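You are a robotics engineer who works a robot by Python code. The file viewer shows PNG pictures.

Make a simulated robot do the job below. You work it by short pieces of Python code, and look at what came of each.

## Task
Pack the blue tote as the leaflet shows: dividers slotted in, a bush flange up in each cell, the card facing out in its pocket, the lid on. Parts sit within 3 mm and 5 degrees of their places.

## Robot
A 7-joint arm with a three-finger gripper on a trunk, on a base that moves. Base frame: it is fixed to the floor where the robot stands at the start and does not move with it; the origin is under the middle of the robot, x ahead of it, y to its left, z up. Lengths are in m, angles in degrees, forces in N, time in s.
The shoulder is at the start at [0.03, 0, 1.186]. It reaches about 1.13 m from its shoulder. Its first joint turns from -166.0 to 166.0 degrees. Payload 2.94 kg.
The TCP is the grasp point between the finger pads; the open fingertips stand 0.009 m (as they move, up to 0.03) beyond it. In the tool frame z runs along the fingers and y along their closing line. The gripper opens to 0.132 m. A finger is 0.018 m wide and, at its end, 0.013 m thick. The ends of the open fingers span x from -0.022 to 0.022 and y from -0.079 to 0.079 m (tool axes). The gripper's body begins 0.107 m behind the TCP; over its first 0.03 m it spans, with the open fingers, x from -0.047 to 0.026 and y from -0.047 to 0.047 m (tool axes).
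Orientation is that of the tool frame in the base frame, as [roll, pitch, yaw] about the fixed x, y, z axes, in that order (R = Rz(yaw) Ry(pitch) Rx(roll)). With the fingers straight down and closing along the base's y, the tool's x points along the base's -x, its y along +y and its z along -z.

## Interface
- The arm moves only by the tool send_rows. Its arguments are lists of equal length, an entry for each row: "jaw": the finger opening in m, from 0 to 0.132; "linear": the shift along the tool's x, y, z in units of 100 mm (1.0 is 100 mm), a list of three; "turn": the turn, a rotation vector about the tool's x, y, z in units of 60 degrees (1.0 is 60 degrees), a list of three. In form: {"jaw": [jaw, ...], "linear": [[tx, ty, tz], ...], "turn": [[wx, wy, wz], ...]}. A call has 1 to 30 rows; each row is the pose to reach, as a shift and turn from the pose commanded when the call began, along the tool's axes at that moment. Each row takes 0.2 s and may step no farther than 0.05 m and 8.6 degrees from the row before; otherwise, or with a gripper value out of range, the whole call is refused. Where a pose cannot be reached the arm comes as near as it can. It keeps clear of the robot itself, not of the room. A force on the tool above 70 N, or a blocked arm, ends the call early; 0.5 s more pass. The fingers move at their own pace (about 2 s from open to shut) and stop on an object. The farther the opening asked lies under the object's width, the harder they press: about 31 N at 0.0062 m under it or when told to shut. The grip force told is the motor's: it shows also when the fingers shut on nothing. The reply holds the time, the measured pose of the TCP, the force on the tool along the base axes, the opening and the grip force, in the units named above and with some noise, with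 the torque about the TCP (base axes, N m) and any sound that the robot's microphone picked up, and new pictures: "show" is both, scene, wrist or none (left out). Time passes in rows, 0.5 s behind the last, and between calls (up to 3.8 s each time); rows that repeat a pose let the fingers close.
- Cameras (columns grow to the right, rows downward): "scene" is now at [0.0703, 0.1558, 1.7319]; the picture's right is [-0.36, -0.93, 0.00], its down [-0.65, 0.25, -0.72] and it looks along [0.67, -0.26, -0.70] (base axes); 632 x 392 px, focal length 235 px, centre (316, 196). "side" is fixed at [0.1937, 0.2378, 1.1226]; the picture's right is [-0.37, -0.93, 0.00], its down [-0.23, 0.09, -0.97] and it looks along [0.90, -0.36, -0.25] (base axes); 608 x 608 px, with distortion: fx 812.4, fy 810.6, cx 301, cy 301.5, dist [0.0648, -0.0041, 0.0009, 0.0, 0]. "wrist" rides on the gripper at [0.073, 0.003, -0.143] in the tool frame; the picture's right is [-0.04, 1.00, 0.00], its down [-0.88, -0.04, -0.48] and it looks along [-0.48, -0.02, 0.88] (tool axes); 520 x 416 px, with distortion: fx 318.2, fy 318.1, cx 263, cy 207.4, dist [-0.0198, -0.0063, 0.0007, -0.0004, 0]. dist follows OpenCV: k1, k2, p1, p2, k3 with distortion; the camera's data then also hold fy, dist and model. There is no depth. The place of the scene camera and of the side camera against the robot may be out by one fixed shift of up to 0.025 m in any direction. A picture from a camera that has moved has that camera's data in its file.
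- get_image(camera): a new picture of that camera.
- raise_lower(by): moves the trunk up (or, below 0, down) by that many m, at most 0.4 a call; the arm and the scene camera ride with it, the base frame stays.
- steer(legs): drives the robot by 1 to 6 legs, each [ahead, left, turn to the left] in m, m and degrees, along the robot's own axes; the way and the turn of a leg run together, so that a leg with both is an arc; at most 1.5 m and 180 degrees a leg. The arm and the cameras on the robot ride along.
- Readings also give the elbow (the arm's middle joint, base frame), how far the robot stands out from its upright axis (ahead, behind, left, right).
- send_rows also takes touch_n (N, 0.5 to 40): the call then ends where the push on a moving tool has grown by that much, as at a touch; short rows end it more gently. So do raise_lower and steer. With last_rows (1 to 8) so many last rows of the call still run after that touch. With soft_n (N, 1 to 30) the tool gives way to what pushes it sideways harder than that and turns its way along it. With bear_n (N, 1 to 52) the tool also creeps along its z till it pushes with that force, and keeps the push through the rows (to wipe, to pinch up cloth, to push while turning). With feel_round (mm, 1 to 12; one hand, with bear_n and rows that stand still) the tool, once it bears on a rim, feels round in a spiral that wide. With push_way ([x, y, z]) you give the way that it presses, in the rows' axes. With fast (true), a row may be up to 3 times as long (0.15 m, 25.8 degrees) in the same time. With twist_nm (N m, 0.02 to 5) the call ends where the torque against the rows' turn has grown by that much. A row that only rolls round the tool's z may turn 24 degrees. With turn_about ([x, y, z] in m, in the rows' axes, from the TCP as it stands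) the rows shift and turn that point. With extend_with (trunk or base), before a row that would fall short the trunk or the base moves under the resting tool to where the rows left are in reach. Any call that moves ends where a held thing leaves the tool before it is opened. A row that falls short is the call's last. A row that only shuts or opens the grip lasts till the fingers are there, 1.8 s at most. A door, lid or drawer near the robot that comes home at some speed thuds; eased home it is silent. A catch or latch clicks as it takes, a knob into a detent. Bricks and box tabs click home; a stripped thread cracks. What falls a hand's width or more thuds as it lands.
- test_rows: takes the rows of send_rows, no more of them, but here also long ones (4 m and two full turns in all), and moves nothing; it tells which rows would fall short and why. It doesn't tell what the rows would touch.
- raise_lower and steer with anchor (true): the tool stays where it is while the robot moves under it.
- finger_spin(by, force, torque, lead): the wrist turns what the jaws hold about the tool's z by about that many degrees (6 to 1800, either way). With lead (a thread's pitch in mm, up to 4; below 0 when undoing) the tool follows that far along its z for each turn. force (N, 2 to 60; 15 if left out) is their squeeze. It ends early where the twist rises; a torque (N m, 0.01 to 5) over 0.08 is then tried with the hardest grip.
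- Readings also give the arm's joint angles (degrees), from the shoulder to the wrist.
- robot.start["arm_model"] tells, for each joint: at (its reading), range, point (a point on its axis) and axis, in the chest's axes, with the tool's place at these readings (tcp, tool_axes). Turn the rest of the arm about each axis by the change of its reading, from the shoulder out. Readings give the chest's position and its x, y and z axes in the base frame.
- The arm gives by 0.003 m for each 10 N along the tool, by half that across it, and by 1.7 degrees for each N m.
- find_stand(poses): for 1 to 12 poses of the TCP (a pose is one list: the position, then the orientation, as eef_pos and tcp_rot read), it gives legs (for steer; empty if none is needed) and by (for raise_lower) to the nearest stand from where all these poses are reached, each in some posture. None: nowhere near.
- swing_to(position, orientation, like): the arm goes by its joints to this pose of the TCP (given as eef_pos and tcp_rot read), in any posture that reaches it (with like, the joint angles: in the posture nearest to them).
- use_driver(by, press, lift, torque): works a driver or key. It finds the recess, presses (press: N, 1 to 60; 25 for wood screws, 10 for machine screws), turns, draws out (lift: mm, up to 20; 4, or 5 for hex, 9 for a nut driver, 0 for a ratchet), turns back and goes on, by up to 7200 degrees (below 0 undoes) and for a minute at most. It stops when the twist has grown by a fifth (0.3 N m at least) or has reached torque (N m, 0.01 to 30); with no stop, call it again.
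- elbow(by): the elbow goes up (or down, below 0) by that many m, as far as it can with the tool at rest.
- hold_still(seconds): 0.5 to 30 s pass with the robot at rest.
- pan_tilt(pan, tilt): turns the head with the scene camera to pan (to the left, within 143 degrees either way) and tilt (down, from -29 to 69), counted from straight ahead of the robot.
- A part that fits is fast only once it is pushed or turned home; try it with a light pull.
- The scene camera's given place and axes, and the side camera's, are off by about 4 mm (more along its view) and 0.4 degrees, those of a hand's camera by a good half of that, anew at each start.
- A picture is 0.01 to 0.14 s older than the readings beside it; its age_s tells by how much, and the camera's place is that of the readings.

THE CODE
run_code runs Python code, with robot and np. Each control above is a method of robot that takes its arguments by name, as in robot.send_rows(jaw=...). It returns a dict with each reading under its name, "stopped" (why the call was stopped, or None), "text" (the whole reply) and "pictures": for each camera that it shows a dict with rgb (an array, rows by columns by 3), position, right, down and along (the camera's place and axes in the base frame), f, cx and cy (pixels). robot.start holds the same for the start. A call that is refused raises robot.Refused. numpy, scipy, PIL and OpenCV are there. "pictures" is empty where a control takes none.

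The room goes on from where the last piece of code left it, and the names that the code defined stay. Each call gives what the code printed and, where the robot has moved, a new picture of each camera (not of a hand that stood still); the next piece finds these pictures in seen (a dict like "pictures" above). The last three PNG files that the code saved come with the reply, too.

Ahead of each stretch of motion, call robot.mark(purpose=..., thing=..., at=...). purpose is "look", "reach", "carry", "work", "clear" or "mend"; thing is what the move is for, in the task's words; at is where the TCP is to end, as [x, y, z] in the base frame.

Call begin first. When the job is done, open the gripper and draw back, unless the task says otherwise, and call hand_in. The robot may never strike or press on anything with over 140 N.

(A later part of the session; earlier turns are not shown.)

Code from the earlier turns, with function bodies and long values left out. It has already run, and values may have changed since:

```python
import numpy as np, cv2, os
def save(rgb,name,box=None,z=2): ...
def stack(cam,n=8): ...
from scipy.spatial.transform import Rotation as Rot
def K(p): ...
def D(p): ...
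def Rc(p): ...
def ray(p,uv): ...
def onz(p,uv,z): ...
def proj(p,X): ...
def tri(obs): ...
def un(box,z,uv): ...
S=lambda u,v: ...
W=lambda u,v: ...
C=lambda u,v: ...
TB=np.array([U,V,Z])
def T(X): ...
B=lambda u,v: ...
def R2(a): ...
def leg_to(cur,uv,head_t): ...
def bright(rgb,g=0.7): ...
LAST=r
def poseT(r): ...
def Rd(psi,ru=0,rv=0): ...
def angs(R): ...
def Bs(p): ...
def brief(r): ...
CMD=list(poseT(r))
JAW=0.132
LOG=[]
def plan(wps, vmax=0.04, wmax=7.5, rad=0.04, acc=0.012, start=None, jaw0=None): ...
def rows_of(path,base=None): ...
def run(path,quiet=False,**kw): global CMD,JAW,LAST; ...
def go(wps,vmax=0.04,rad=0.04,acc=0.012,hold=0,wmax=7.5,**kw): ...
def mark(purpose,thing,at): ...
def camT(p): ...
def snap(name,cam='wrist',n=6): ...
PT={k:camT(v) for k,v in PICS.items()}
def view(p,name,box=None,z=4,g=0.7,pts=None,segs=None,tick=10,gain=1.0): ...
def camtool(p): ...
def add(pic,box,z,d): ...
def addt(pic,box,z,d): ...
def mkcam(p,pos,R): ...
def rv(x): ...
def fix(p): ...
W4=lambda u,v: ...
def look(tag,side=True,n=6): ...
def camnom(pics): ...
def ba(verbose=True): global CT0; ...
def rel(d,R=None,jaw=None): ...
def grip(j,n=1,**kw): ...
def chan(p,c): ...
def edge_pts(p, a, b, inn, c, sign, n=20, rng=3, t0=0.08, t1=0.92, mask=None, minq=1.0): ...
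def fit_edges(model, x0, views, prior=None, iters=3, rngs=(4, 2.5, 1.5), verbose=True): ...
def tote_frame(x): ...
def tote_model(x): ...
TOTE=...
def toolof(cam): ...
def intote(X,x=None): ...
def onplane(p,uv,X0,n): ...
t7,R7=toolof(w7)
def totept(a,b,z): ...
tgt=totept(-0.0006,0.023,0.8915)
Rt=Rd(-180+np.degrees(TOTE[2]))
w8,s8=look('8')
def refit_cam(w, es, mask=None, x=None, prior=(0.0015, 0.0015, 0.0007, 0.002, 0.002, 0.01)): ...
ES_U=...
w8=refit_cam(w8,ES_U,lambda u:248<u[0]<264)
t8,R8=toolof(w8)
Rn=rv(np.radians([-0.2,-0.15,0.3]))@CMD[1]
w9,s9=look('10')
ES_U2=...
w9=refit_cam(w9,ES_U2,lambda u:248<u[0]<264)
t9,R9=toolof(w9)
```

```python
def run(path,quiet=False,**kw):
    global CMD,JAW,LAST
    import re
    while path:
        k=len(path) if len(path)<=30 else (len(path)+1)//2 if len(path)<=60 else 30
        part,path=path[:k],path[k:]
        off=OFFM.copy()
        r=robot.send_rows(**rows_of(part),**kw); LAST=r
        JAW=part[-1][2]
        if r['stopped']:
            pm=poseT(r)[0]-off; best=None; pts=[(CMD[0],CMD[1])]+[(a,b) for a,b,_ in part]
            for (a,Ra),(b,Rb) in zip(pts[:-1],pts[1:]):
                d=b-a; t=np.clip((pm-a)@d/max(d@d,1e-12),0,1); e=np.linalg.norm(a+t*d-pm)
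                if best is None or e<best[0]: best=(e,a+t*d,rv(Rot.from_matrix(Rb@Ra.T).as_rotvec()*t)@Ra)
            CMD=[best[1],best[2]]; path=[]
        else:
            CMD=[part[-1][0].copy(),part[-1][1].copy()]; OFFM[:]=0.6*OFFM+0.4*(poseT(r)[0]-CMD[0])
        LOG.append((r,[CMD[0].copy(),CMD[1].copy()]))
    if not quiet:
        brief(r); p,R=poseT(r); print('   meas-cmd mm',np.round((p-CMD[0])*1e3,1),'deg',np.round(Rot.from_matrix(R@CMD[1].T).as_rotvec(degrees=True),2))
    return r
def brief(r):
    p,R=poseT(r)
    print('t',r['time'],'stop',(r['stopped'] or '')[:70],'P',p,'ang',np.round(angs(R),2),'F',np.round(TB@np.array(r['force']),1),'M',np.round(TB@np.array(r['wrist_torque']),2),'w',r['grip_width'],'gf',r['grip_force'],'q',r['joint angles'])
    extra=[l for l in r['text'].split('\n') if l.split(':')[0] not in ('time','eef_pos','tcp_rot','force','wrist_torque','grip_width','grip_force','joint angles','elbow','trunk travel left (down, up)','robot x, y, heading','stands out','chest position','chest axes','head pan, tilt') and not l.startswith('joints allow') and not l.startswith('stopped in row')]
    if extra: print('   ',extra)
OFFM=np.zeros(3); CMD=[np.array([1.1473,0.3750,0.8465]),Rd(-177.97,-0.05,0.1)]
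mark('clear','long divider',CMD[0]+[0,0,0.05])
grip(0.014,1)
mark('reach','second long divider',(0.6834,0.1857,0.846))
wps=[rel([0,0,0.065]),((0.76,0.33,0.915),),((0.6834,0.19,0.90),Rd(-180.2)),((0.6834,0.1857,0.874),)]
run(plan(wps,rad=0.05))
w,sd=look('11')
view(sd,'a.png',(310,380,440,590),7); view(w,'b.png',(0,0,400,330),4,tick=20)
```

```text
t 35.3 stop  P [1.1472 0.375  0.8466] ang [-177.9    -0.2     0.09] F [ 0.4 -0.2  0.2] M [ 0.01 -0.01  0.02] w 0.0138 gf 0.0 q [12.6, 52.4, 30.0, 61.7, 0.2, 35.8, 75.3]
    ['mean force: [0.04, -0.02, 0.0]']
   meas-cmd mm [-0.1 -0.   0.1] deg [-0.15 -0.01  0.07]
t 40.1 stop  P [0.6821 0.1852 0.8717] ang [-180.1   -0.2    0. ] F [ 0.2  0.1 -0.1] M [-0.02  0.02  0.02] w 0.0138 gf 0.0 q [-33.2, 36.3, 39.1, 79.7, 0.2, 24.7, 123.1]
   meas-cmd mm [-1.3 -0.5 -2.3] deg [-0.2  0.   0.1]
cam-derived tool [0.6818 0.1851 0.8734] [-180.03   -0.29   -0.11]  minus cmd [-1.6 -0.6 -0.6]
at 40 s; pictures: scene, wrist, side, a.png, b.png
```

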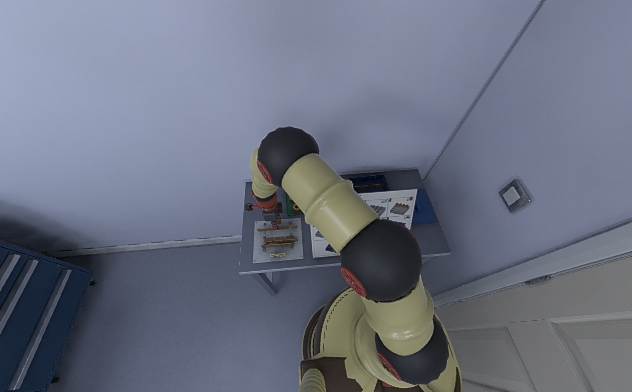

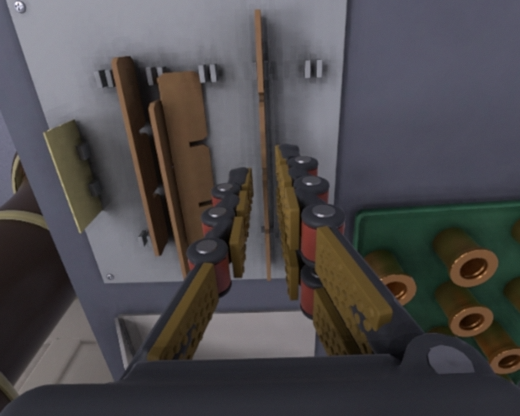

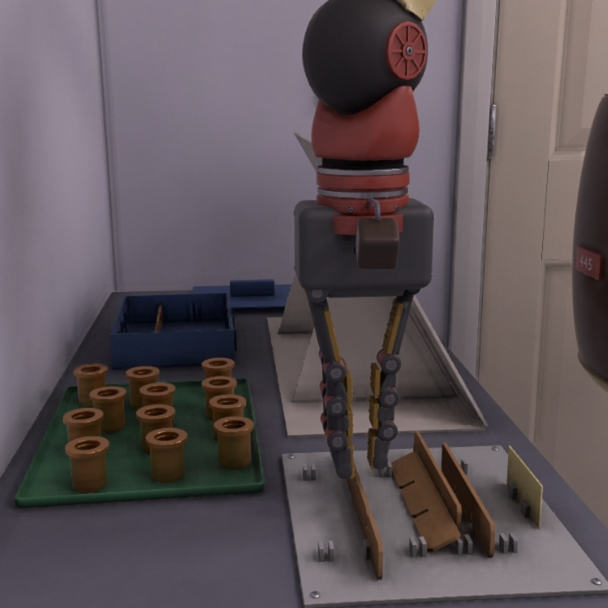

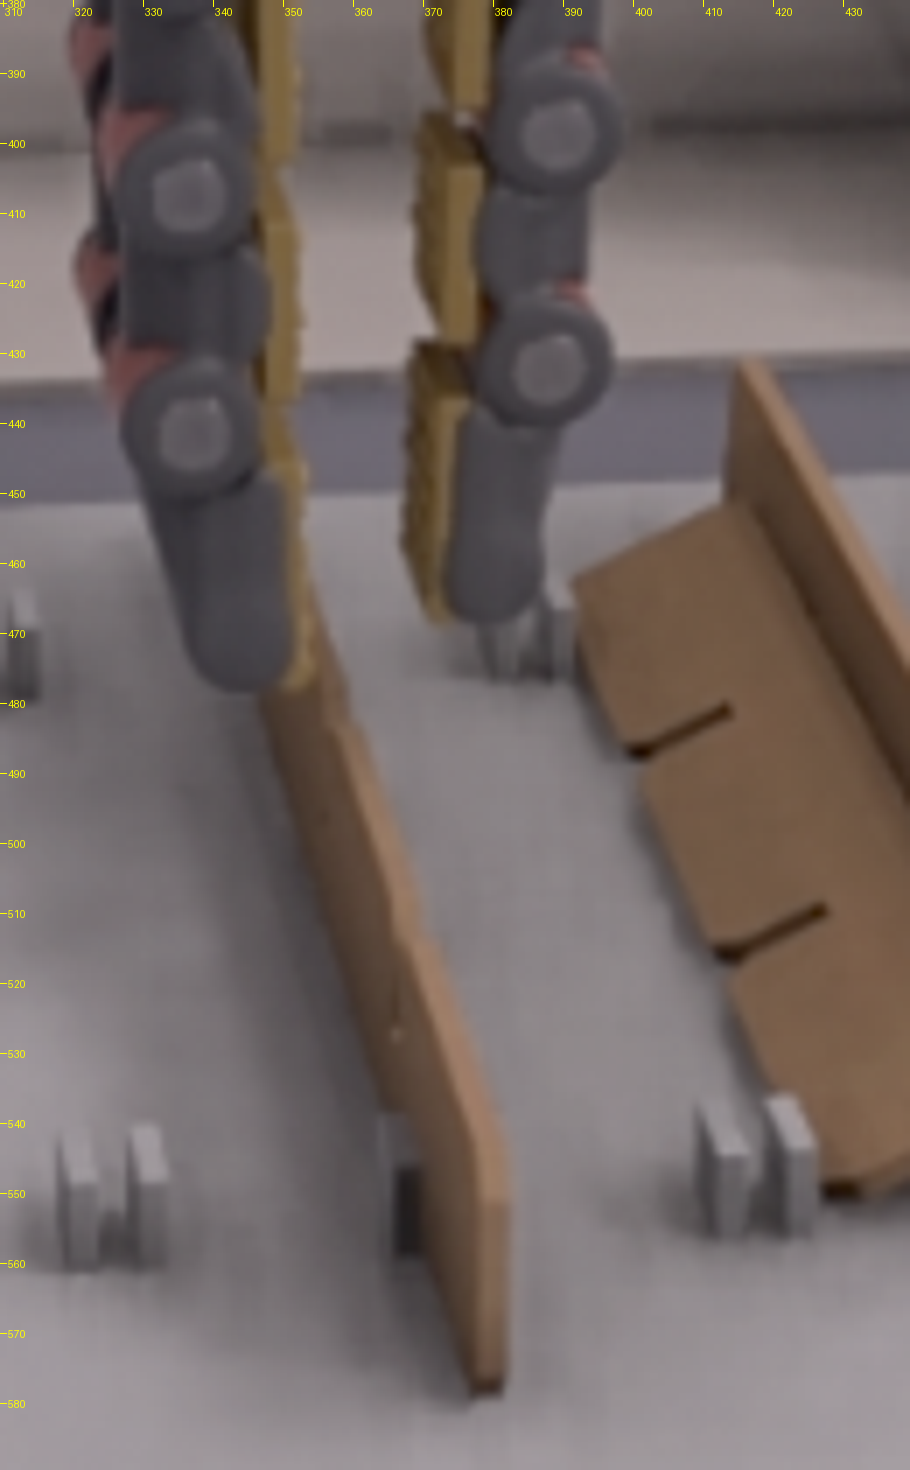

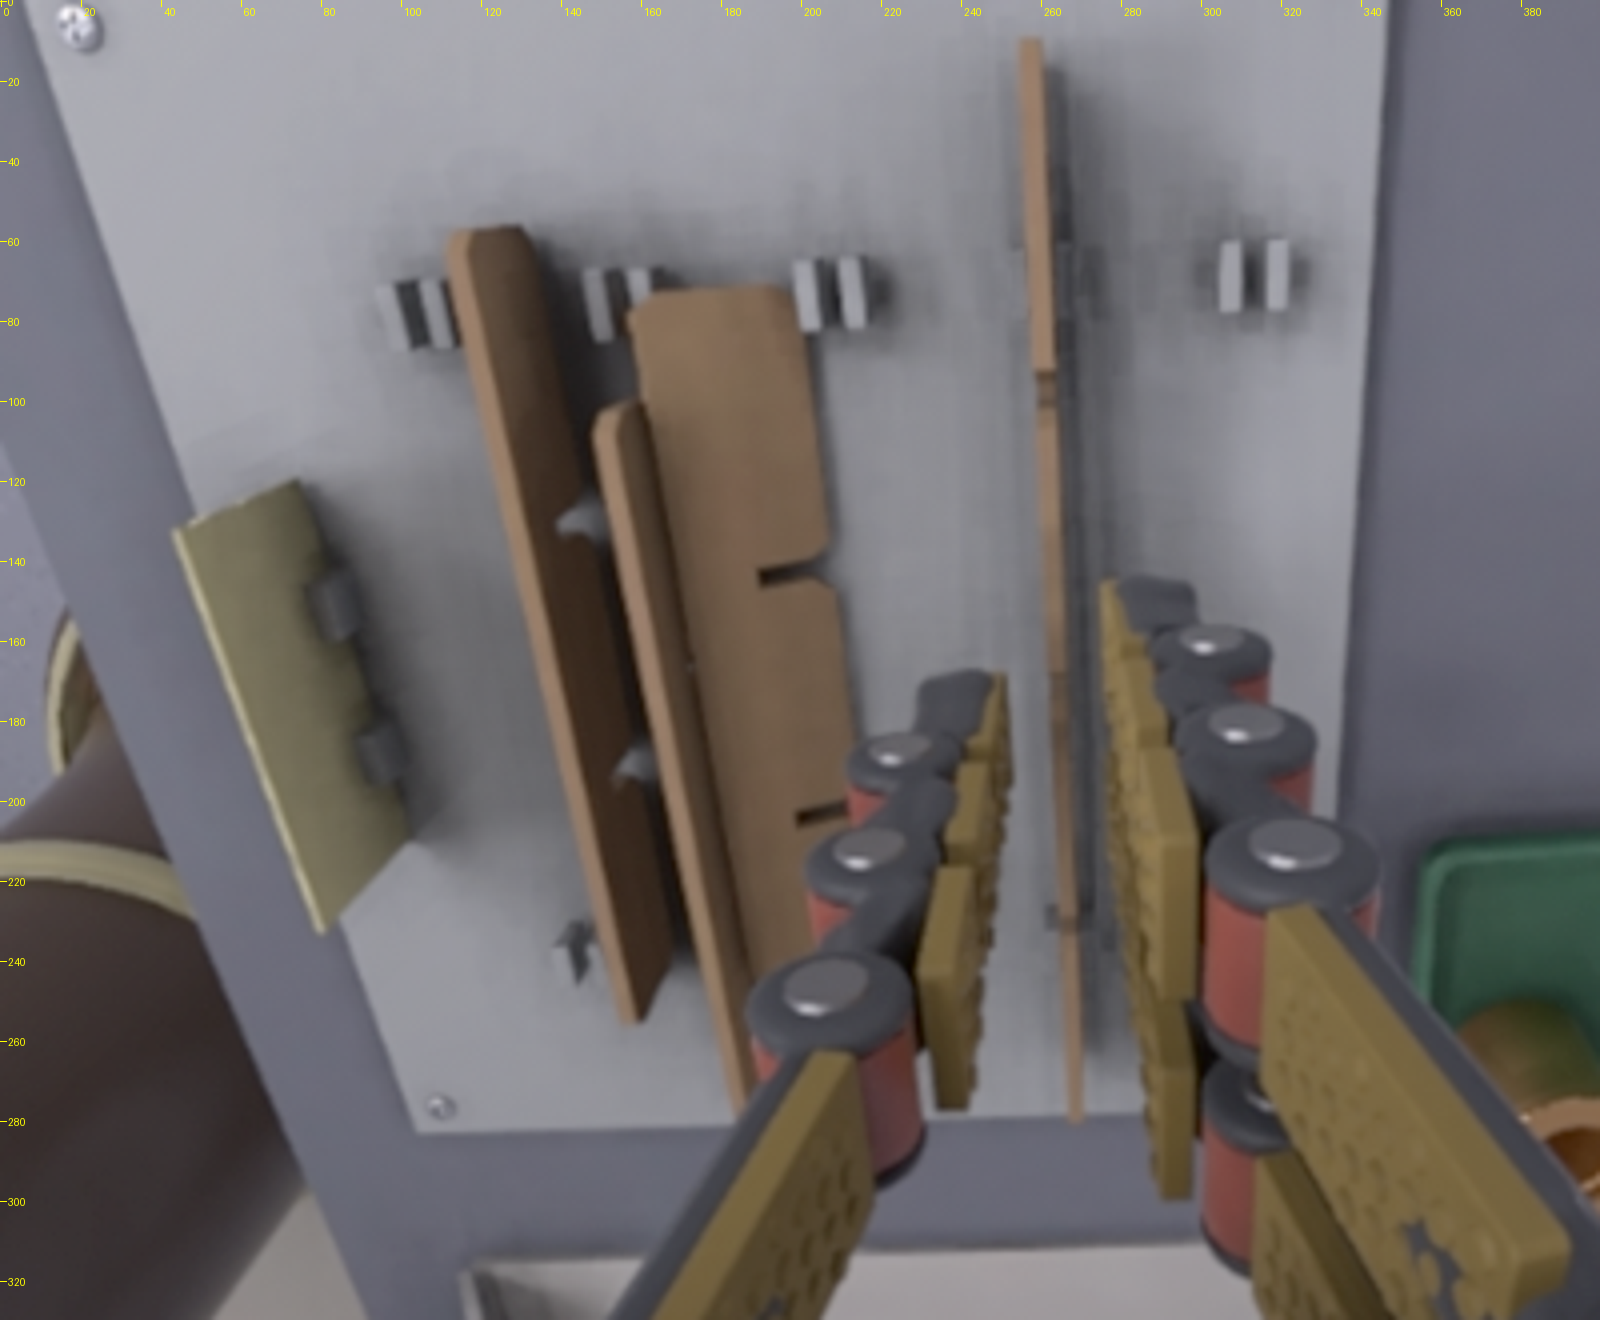

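```python
r=go([rel([0.0018,0.0005,-0.0265],jaw=0.010)],vmax=0.008,acc=0.004,touch_n=3)
assert not r['stopped']
r=grip(0.0,2)
assert r['grip_width']>0.0015
mark('carry','second long divider',totept(0,-0.023,0.846))
Rt=Rd(-180+np.degrees(TOTE[2])+0.05,0.05,-0.1)
tgt=totept(-0.0011,-0.023,0.893)
wps=[rel([0,0,0.06]),((0.73,0.32,0.925),),(tgt+[-0.02,0,0.03],Rt),(tgt,)]
run(plan(wps,rad=0.05))
w,sd=look('12')
ES_U3=[('on','blue',1),('or','blue',1),('ol','blue',1,.05,.4),('ir','L',-1),('il','L',-1,.05,.4),('of','blue',1,0.01,0.07),('in','L',-1,0.05,0.95)]
w=refit_cam(w,ES_U3[:-1],lambda u:248<u[0]<264); t,R=toolof(w); print(t,intote(t),angs(R))
view(w,'a.png',(120,0,450,320),4.5,g=0.5,segs=[v[:2] for v in tote_model(TOTE).values()]); view(sd,'b.png',(95,250,250,380),8,g=0.5)
```

```text
t 41.9 stop  P [0.6857 0.1858 0.8471] ang [-180.     0.    -0.3] F [0.6 0.6 0.4] M [-0.04 -0.02  0.  ] w 0.01 gf 0.2 q [-33.2, 39.1, 39.7, 78.1, -0.6, 23.0, 123.9]
   meas-cmd mm [ 0.5 -0.4 -0.4] deg [-0.  -0.3  0.2]
t 43.0 stop  P [0.684  0.1859 0.8452] ang [-180.     0.    -0.4] F [0.  0.2 0. ] M [-0.03  0.   -0.01] w 0.0028 gf 28.1 q [-33.2, 39.2, 39.6, 78.0, -0.7, 23.0, 123.9]
    ['mean force: [0.02, -0.17, 0.21]']
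   meas-cmd mm [-1.2 -0.3 -2.3] deg [-0.  -0.4  0.2]
t 47.9 stop  P [1.1488 0.3297 0.8931] ang [-177.8     0.01   -0.3 ] F [ 0.2 -0.4 -0.4] M [ 0.01  0.02 -0.01] w 0.0028 gf 27.6 q [13.5, 41.5, 33.9, 71.5, -0.2, 32.6, 74.7]
   meas-cmd mm [0.6 1.  0.1] deg [-0.04 -0.2   0.26]
cam-derived tool [1.1498 0.3286 0.8934] [-177.84    0.11   -0.15]  minus cmd [ 1.6 -0.1  0.4]
[(0, 'or', 18, -0.21, 0.14), (0, 'ol', 20, -0.1, 0.08), (0, 'ir', 18, 0.19, 0.13), (0, 'il', 20, 0.19, 0.07), (0, 'of', 5, -0.1, 0.77)]
cam shift [ 3.7  1.3 -0.7] [ 0.   -0.02 -0.11]
[1.1535 0.3298 0.8928] [  4.197  -22.0999  55.0406] [-177.9497    0.1131   -0.1635]
at 48 s; pictures: scene, wrist, side, a.png, b.png
```

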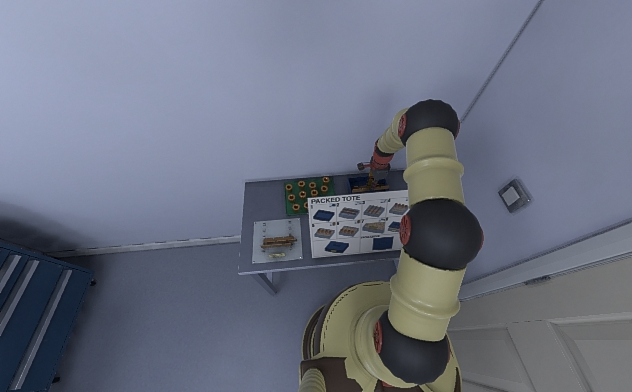

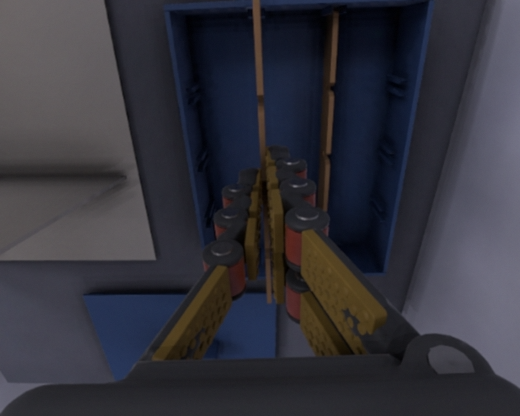

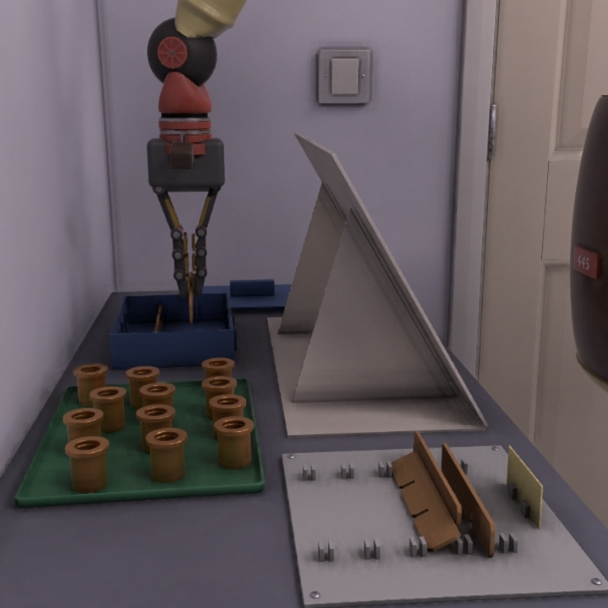

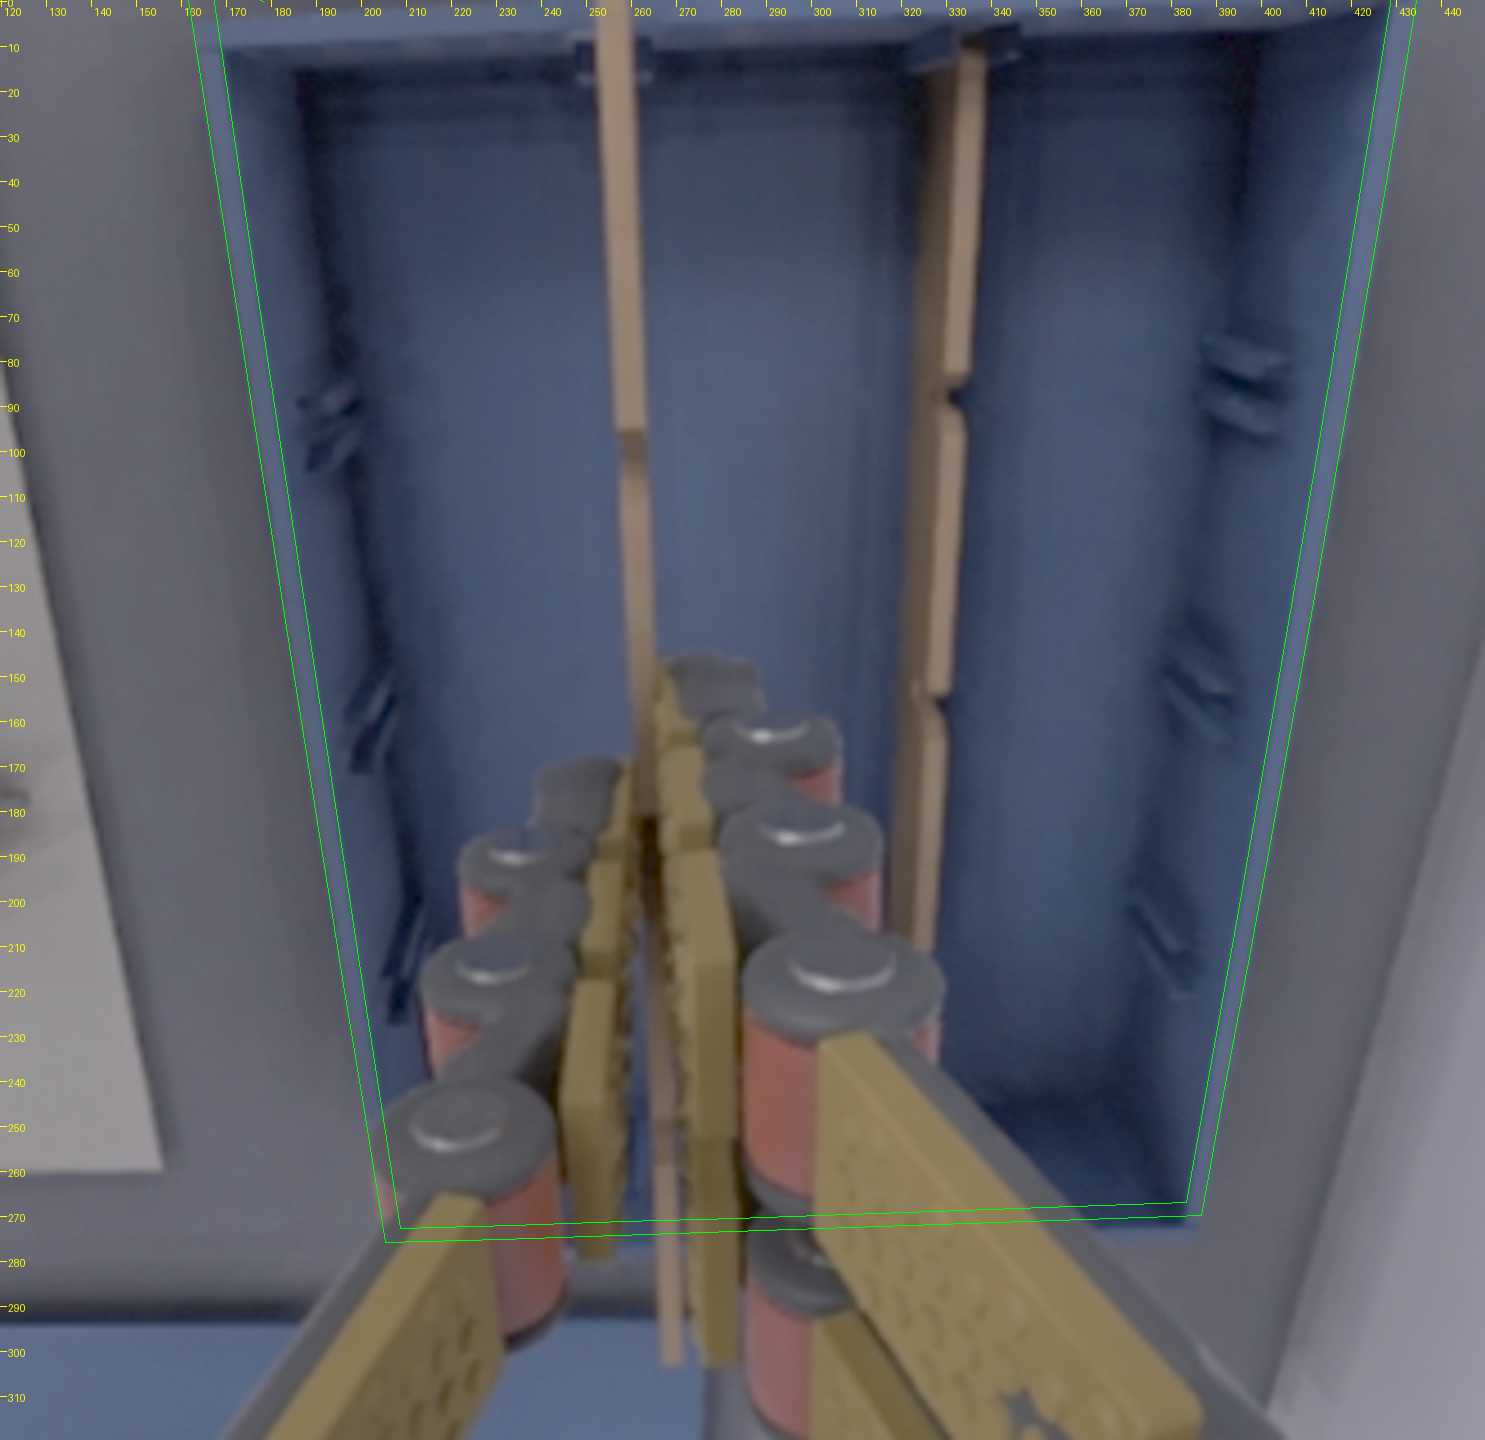

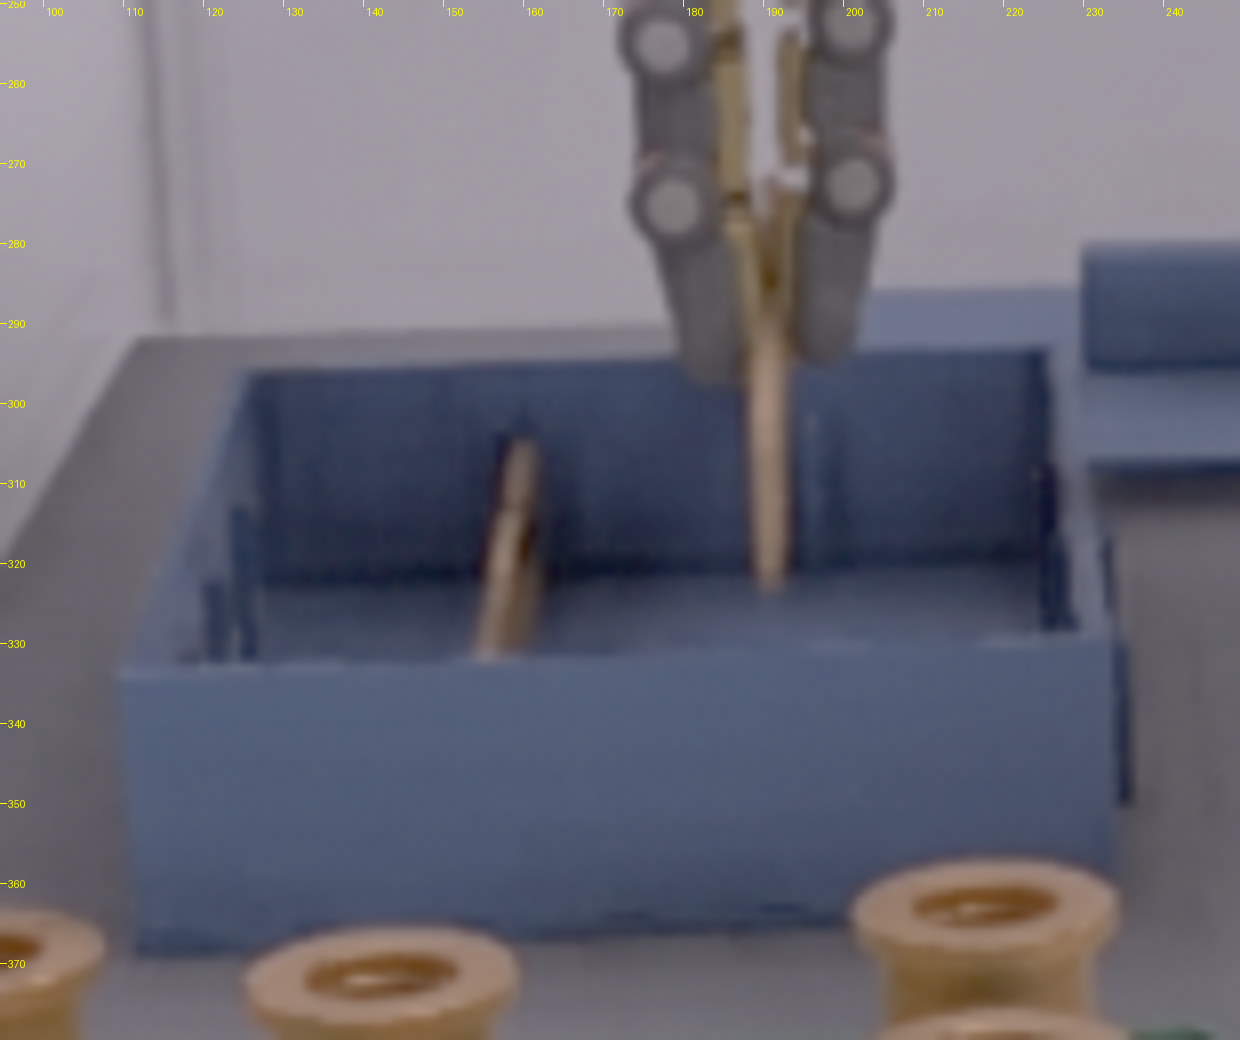

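```python
w=fix(PT['w12'])
w=refit_cam(w,[('on','blue',1,0.02,0.2),('or','blue',1,.05,.7),('ol','blue',1),('ir','L',-1,.05,.7),('il','L',-1),('of','blue',1,0.8,0.97),('if','L',-1,0.8,0.97)],lambda u:248<u[0]<264); t,R=toolof(w); print(t,intote(t),angs(R))
zt=t[2]-0.0218
for uv,dz in(((255.9,3.0),0),((259.6,95),0),((260.1,105.5),0),((267.5,258.5),0),((268.8,303),-0.0005)):
    X=onz(w,uv,zt+dz); print(uv,intote(X).round(1),(R.T@(X-t)*1e3).round(1))
for uv in ((335.5,12),(332,82.5),(331,92),(328,154),(326.5,163)): print('A',intote(onz(w,uv,0.8245)).round(1))
for uv in ((256,13),(177,15)): print('slot',intote(onz(w,uv,0.826)).round(1))
view(w,'a.png',(120,0,450,320),4.5,g=0.5,segs=[v[:2] for v in tote_model(TOTE).values()])
```

```text
[(0, 'on', 11, 0.03, 0.14), (0, 'or', 20, -0.2, 0.13), (0, 'ol', 20, -0.09, 0.07), (0, 'ir', 20, 0.2, 0.1), (0, 'il', 20, 0.11, 0.07), (0, 'of', 13, 0.07, 0.26), (0, 'if', 12, -0.13, 0.26)]
cam shift [-1.8  1.1 -0.7] [ 0.02 -0.03 -0.14]
[1.1481 0.3295 0.8928] [ -1.1896 -22.1445  55.0638] [-177.9753    0.1315   -0.1742]
(255.9, 3.0) [-91.  -22.2  33.3] [89.9  0.1 21.5]
(259.6, 95) [-51.8 -22.3  33.3] [50.7 -0.1 21.6]
(260.1, 105.5) [-46.7 -22.3  33.3] [45.6 -0.1 21.7]
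(267.5, 258.5) [ 49.5 -21.7  33.3] [-50.6   0.2  22. ]
(268.8, 303) [ 89.2 -22.1  32.8] [-90.3  -0.2  22.6]
A [-88.8  22.6 -13.3]
A [-50.4  22.8 -13.3]
A [-44.7  22.5 -13.3]
A [ -3.5  22.8 -13.3]
A [  3.1  22.1 -13.3]
slot [-89.9 -23.  -11.8]
slot [-90.8 -68.1 -11.8]
at 48 s; pictures: a.png
```

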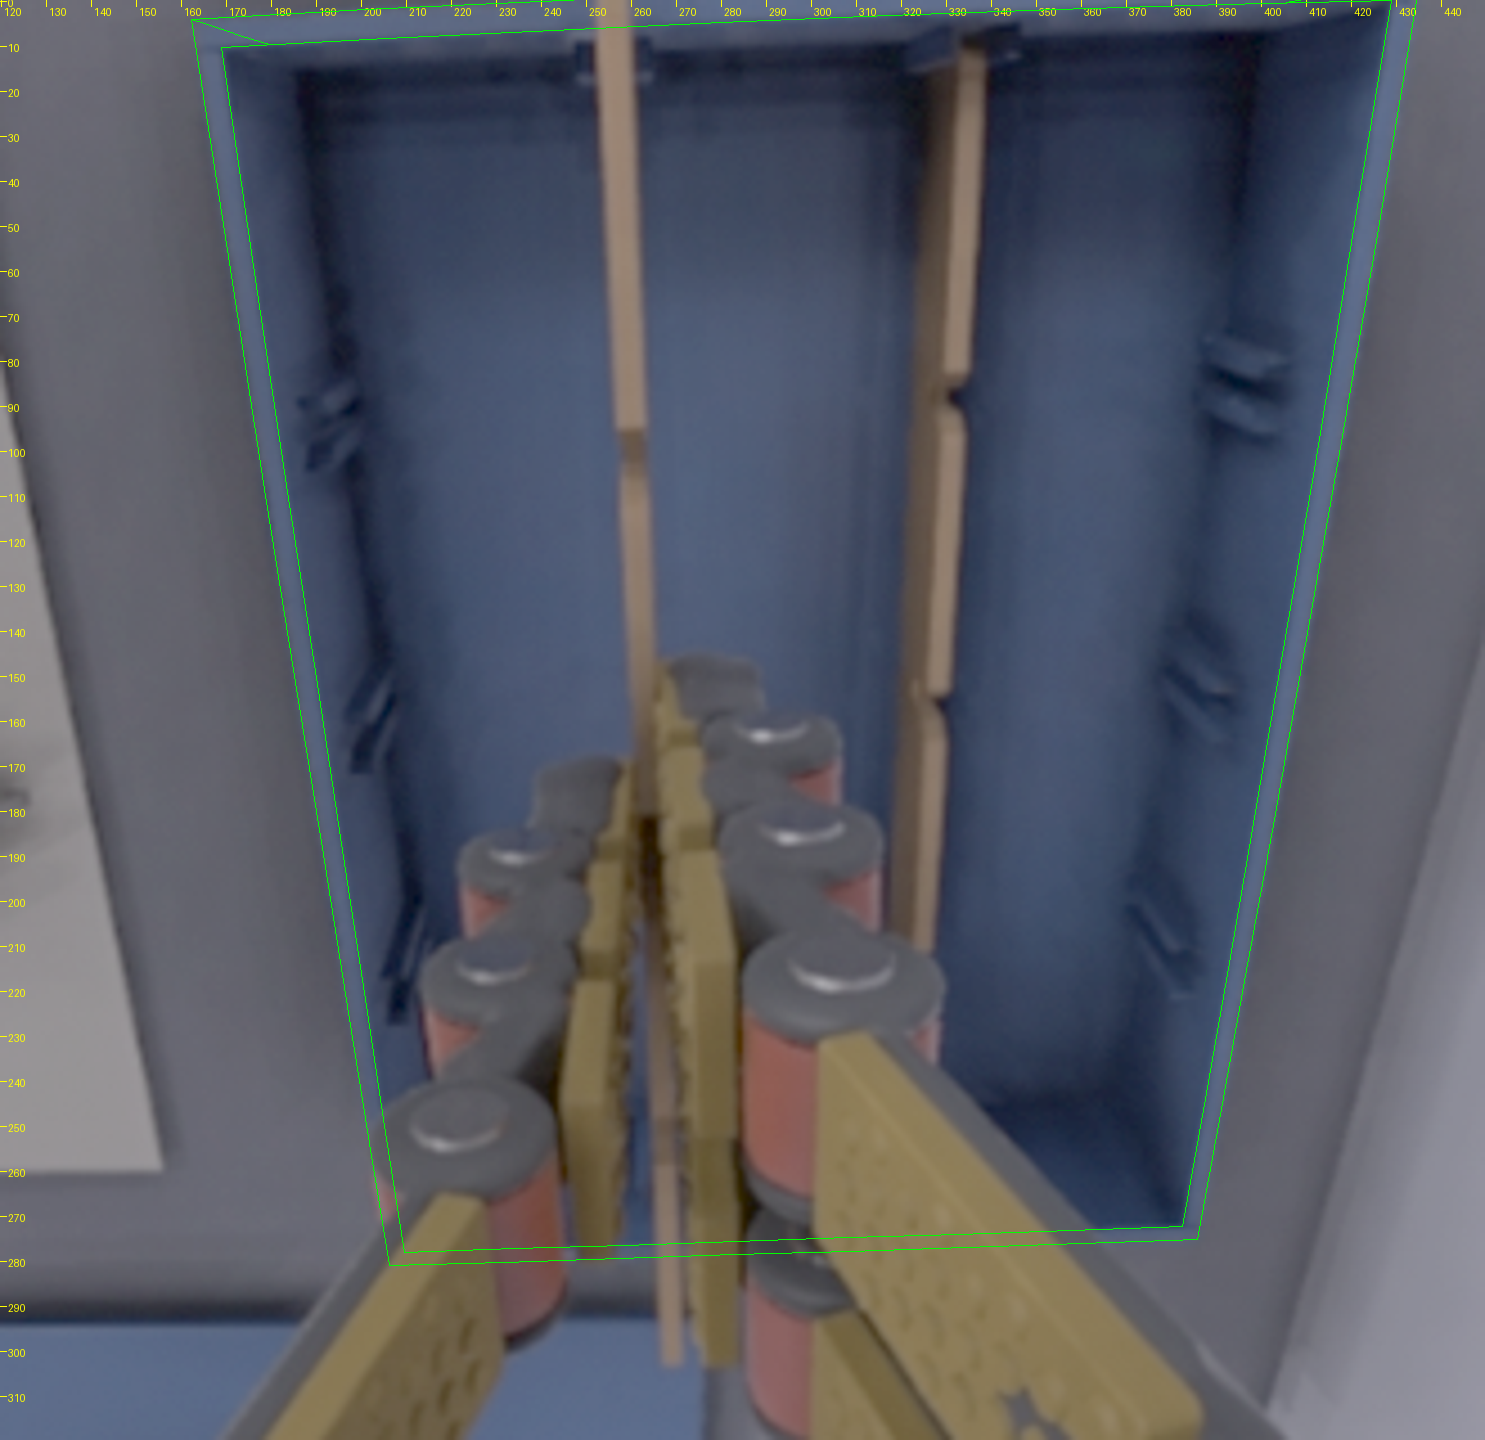

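```python
mark('work','second long divider',totept(0,-0.023,0.846))
r=go([rel([0.0018,-0.001,-0.004]),rel([0.0018,-0.001,-0.0505])],vmax=0.005,acc=0.002,rad=0.001,touch_n=6)
w,sd=look('13')
view(w,'a.png',(100,0,520,350),3.7,g=0.5)
```

```text
t 51.1 stop stopped in row 12: the force on the tool changed by as much as was ask P [1.151  0.328  0.8448] ang [-177.8     0.01   -0.3 ] F [-0.6 -0.2  0.2] M [-0.01 -0.02  0.02] w 0.0028 gf 28.4 q [13.7, 46.5, 34.5, 68.5, -0.3, 29.9, 74.6]
   meas-cmd mm [ 0.9  0.4 -0.8] deg [-0.04 -0.2   0.26]
cam-derived tool [1.1516 0.3271 0.8452] [-177.84    0.11   -0.2 ]  minus cmd [ 1.6 -0.5 -0.4]
at 51 s; pictures: scene, wrist, side, a.png
```

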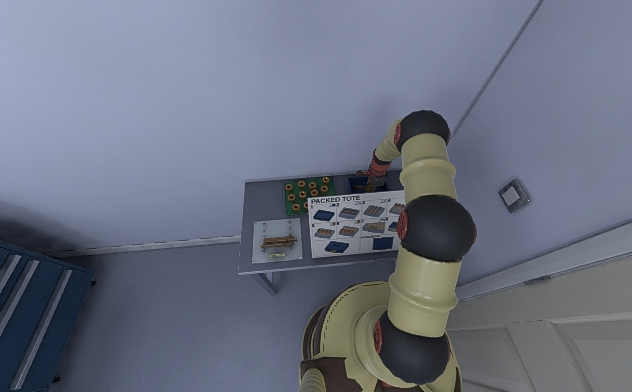

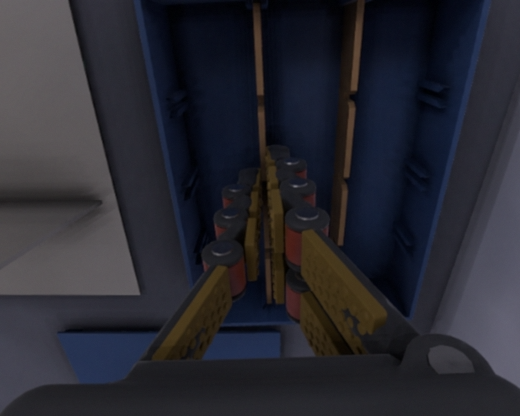

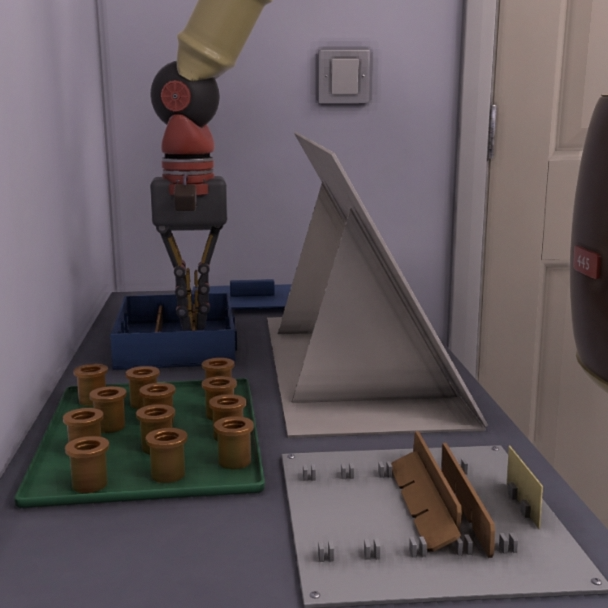

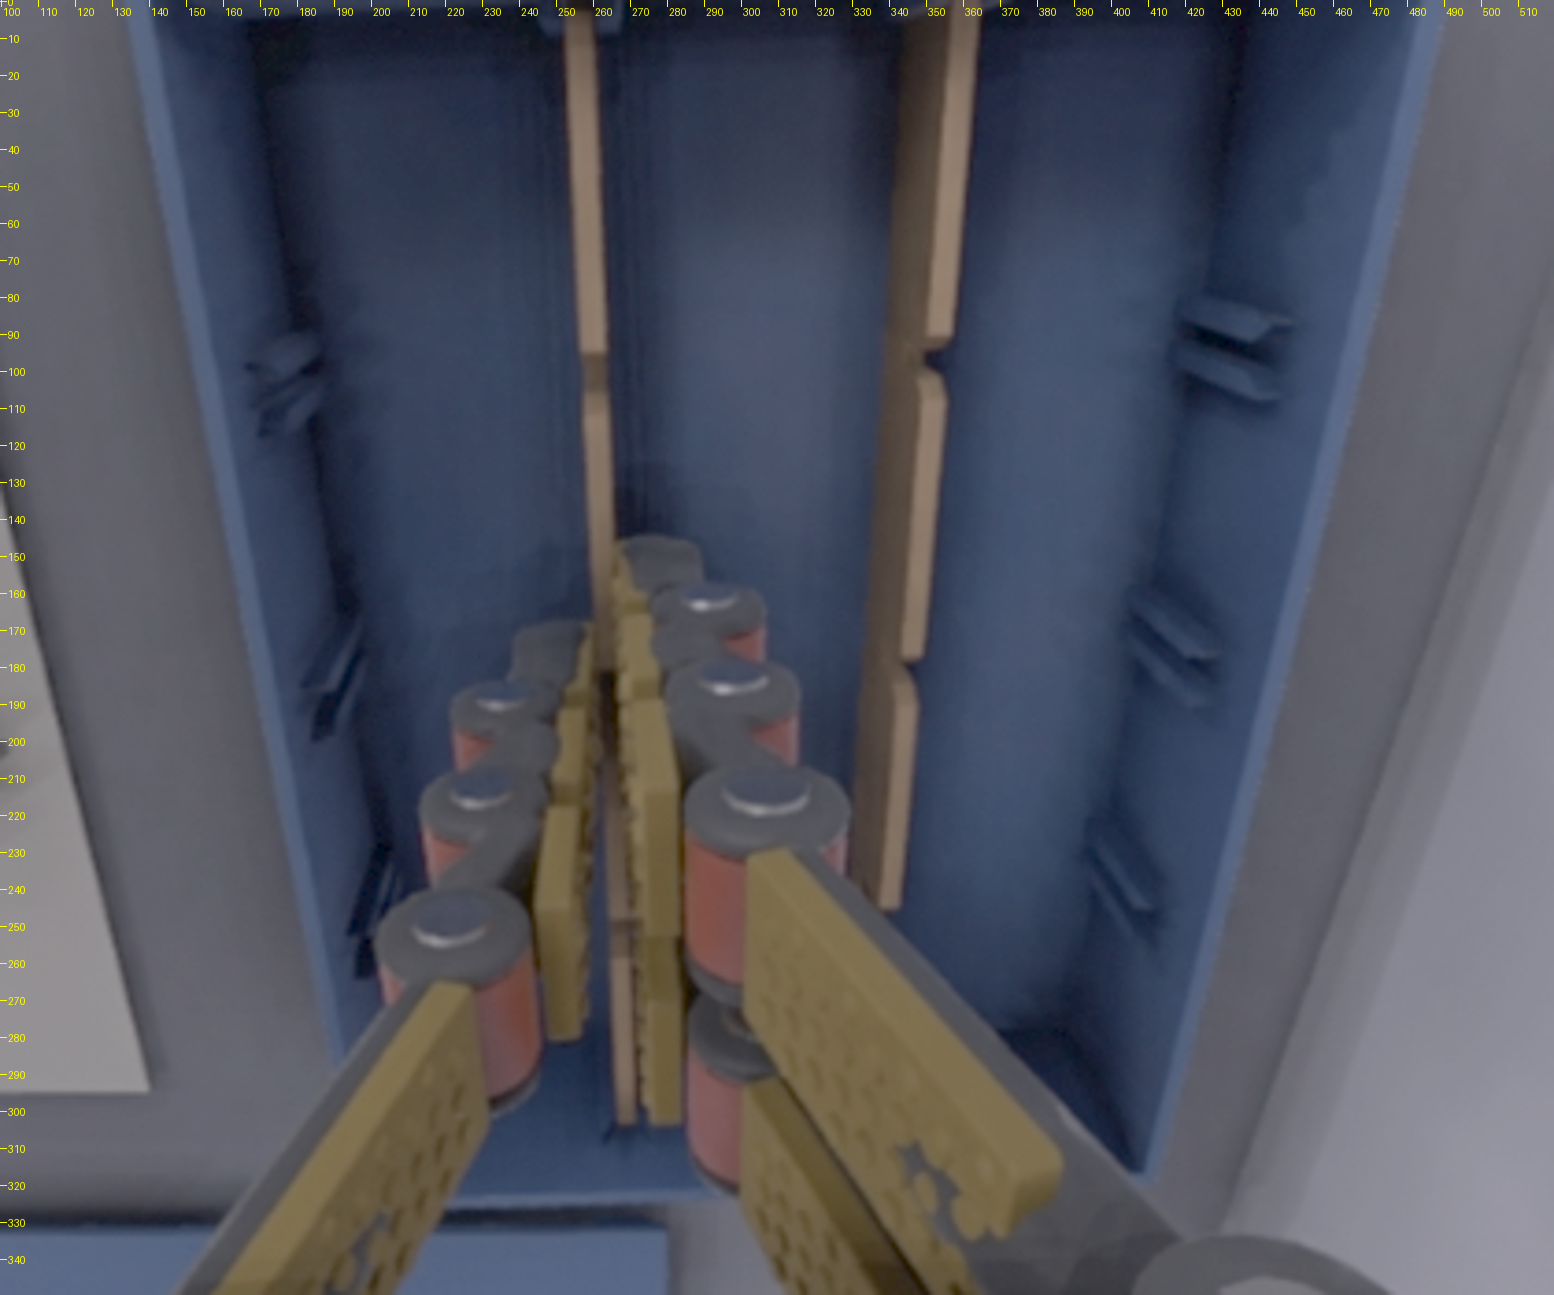

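```python
add('w11',(0,0),4,dict(snr=(79,27),sfr=(441,1107),pfr=(416,1132),B1=(1047,392)))
PTS,SIDE,CT,CAMS=ba()
w11=CAMS['w11']; w5=CAMS['w5']; s4=CAMS['s4']; w4=CAMS['w4']
S8=lambda u,v:un((370,420),8,(u,v)); Q4=lambda u,v:un((0,0),4,(u,v)); Q3=lambda u,v:un((0,0),3,(u,v))
for n,o in dict(S3n=[(s4,S8(977,825)),(w11,Q4(460,250)),(w5,Q3(236,195))],S3f=[(s4,S8(597,188)),(w11,Q4(633,1018)),(w5,Q3(392,766))],
   S2n=[(s4,S8(710,680)),(w11,Q4(604,430)),(w5,Q3(351,328))],S2f=[(s4,S8(378,95)),(w5,Q3(482,845))],
   S1a=[(s4,S8(462,716)),(w11,Q4(759,578)),(w5,Q3(479,434))],S1b=[(s4,S8(353,489)),(w11,Q4(797,820)),(w5,Q3(515,616))],
   S1am=[(s4,S8(362,765)),(w11,Q4(828,566))],S1nt=[(s4,S8(728,920)),(w11,Q4(628,315)),(w5,Q3(372,238))],
   cardn=[(s4,S8(1378,528)),(w11,Q4(176,532)),(w5,Q3(31,400))],cardf=[(s4,S8(1116,203)),(w11,Q4(322,932)),(w5,Q3(152,699))],cardnb=[(s4,S8(1355,872)),(w11,Q4(298,480)),(w5,Q3(133,360))]).items():
    print(n,*tri(o))
view(PT['w6'],'a.png',(30,50,220,320),6,g=0.6); view(PT['s13'],'b.png',(370,420,555,570),8,g=0.6)
view(PT['w3'],'c.png',(400,0,520,135),10,g=0.7)
```

```text
w4 M1 [0.7  0.01]
   s5 M1 [0.7  0.03]
   s5 M3 [-0.85 -0.39]
cost 35.77406604834168 side [  5.5374  -4.976  -10.7312] [ 0.2229 -0.0106 -0.153 ] wrist [ 2.3671 -1.2221 -0.2823] [-0.0063  0.269  -0.1239] finger x [0.0089 0.0078]
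{('4', '0'): (np.float64(80.5), np.float64(-68.4)), ('4', '1'): (np.float64(80.0), np.float64(-42.3)), ('4', '2'): (np.float64(79.4), np.float64(-16.3)), ('5', '0'): (np.float64(17.8), np.float64(-48.8)), ('5', '1'): (np.float64(17.1), np.float64(-22.5)), ('5', '2'): (np.float64(16.4), np.float64(3.7)), ('5', '3'): (np.float64(4.0), np.float64(32.9)), ('7', '0'): (np.float64(15.4), np.float64(-49.6)), ('7', '1'): (np.float64(14.5), np.float64(-23.2)), ('7', '2'): (np.float64(14.0), np.float64(2.5))}
11 [0.6819 0.1857 0.8719] [-180.07   -0.21   -0.07] read- [ 0.2 -0.5 -0.2] pic- [-0.3 -0.1  1.1] cmd- [1.5 0.  2.1]
3 [0.9907 0.1653 1.1925] [-89.9   -0.2   -0.19] read- [ 0.3 -0.2  0.2] pic- [-0.7 -0.5 -0.5] cmd- 
4 [0.664  0.1941 0.9822] [-180.07    0.09   -0.12] read- [ 0.1  0.1 -0.5] pic- [-0.5  0.7 -0.2] cmd- [ 1.   0.9 -2.2]
5 [0.6832 0.2052 0.871 ] [-179.92   -0.05    0.19] read- [0.8 0.2 1.2] pic- [-0.5  0.4 -0.8] cmd- [-0.4  0.7 -0.5]
7 [1.1445 0.3711 0.9256] [-179.89   -0.1     0.11] read- [ 0.9 -1.  -0.2] pic- [-0.4  0.9 -0.1] cmd- [ 0.   2.  -1.6]
S3n [0.6148 0.1043 0.8231] [array([-0.5,  0.1]), array([-0.8,  1.5]), array([ 0.1, -1.5])]
S3f [0.7469 0.1023 0.8224] [array([-0.6,  0.2]), array([-0.6,  0.2]), array([-0.1, -0.1])]
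S2n [0.6399 0.1202 0.824 ] [array([-0.1,  0. ]), array([-0.2,  1.1]), array([ 0.1, -1.1])]
S2f [0.7735 0.1195 0.8221] [array([-0.4,  0.1]), array([-0.5,  0.1])]
S1a [0.6681 0.1351 0.8058] [array([ 0., -0.]), array([-0.3,  0.1]), array([ 0.4, -0.1])]
S1b [0.7147 0.135  0.8055] [array([-0.2, -0. ]), array([-0.4,  0. ]), array([ 0.3, -0. ])]
S1am [0.6676 0.1456 0.8014] [array([-1.2,  0.1]), array([-1.3, -0.1])]
S1nt [0.6253 0.1221 0.8089] [array([ 0., -0.]), array([-0.3,  0.5]), array([ 0.3, -0.5])]
cardn [0.6497 0.0558 0.8311] [array([-0.1,  0.1]), array([-0.1,  0.3]), array([-0.1, -0.3])]
cardf [0.7198 0.0558 0.8312] [array([-0.1,  0.1]), array([-0.3, -0.1]), array([0.1, 0.1])]
cardnb [0.6498 0.0555 0.7965] [array([ 0.1, -0.1]), array([-0.4,  0. ]), array([ 0.6, -0.1])]
at 51 s; pictures: a.png, b.png, c.png
```

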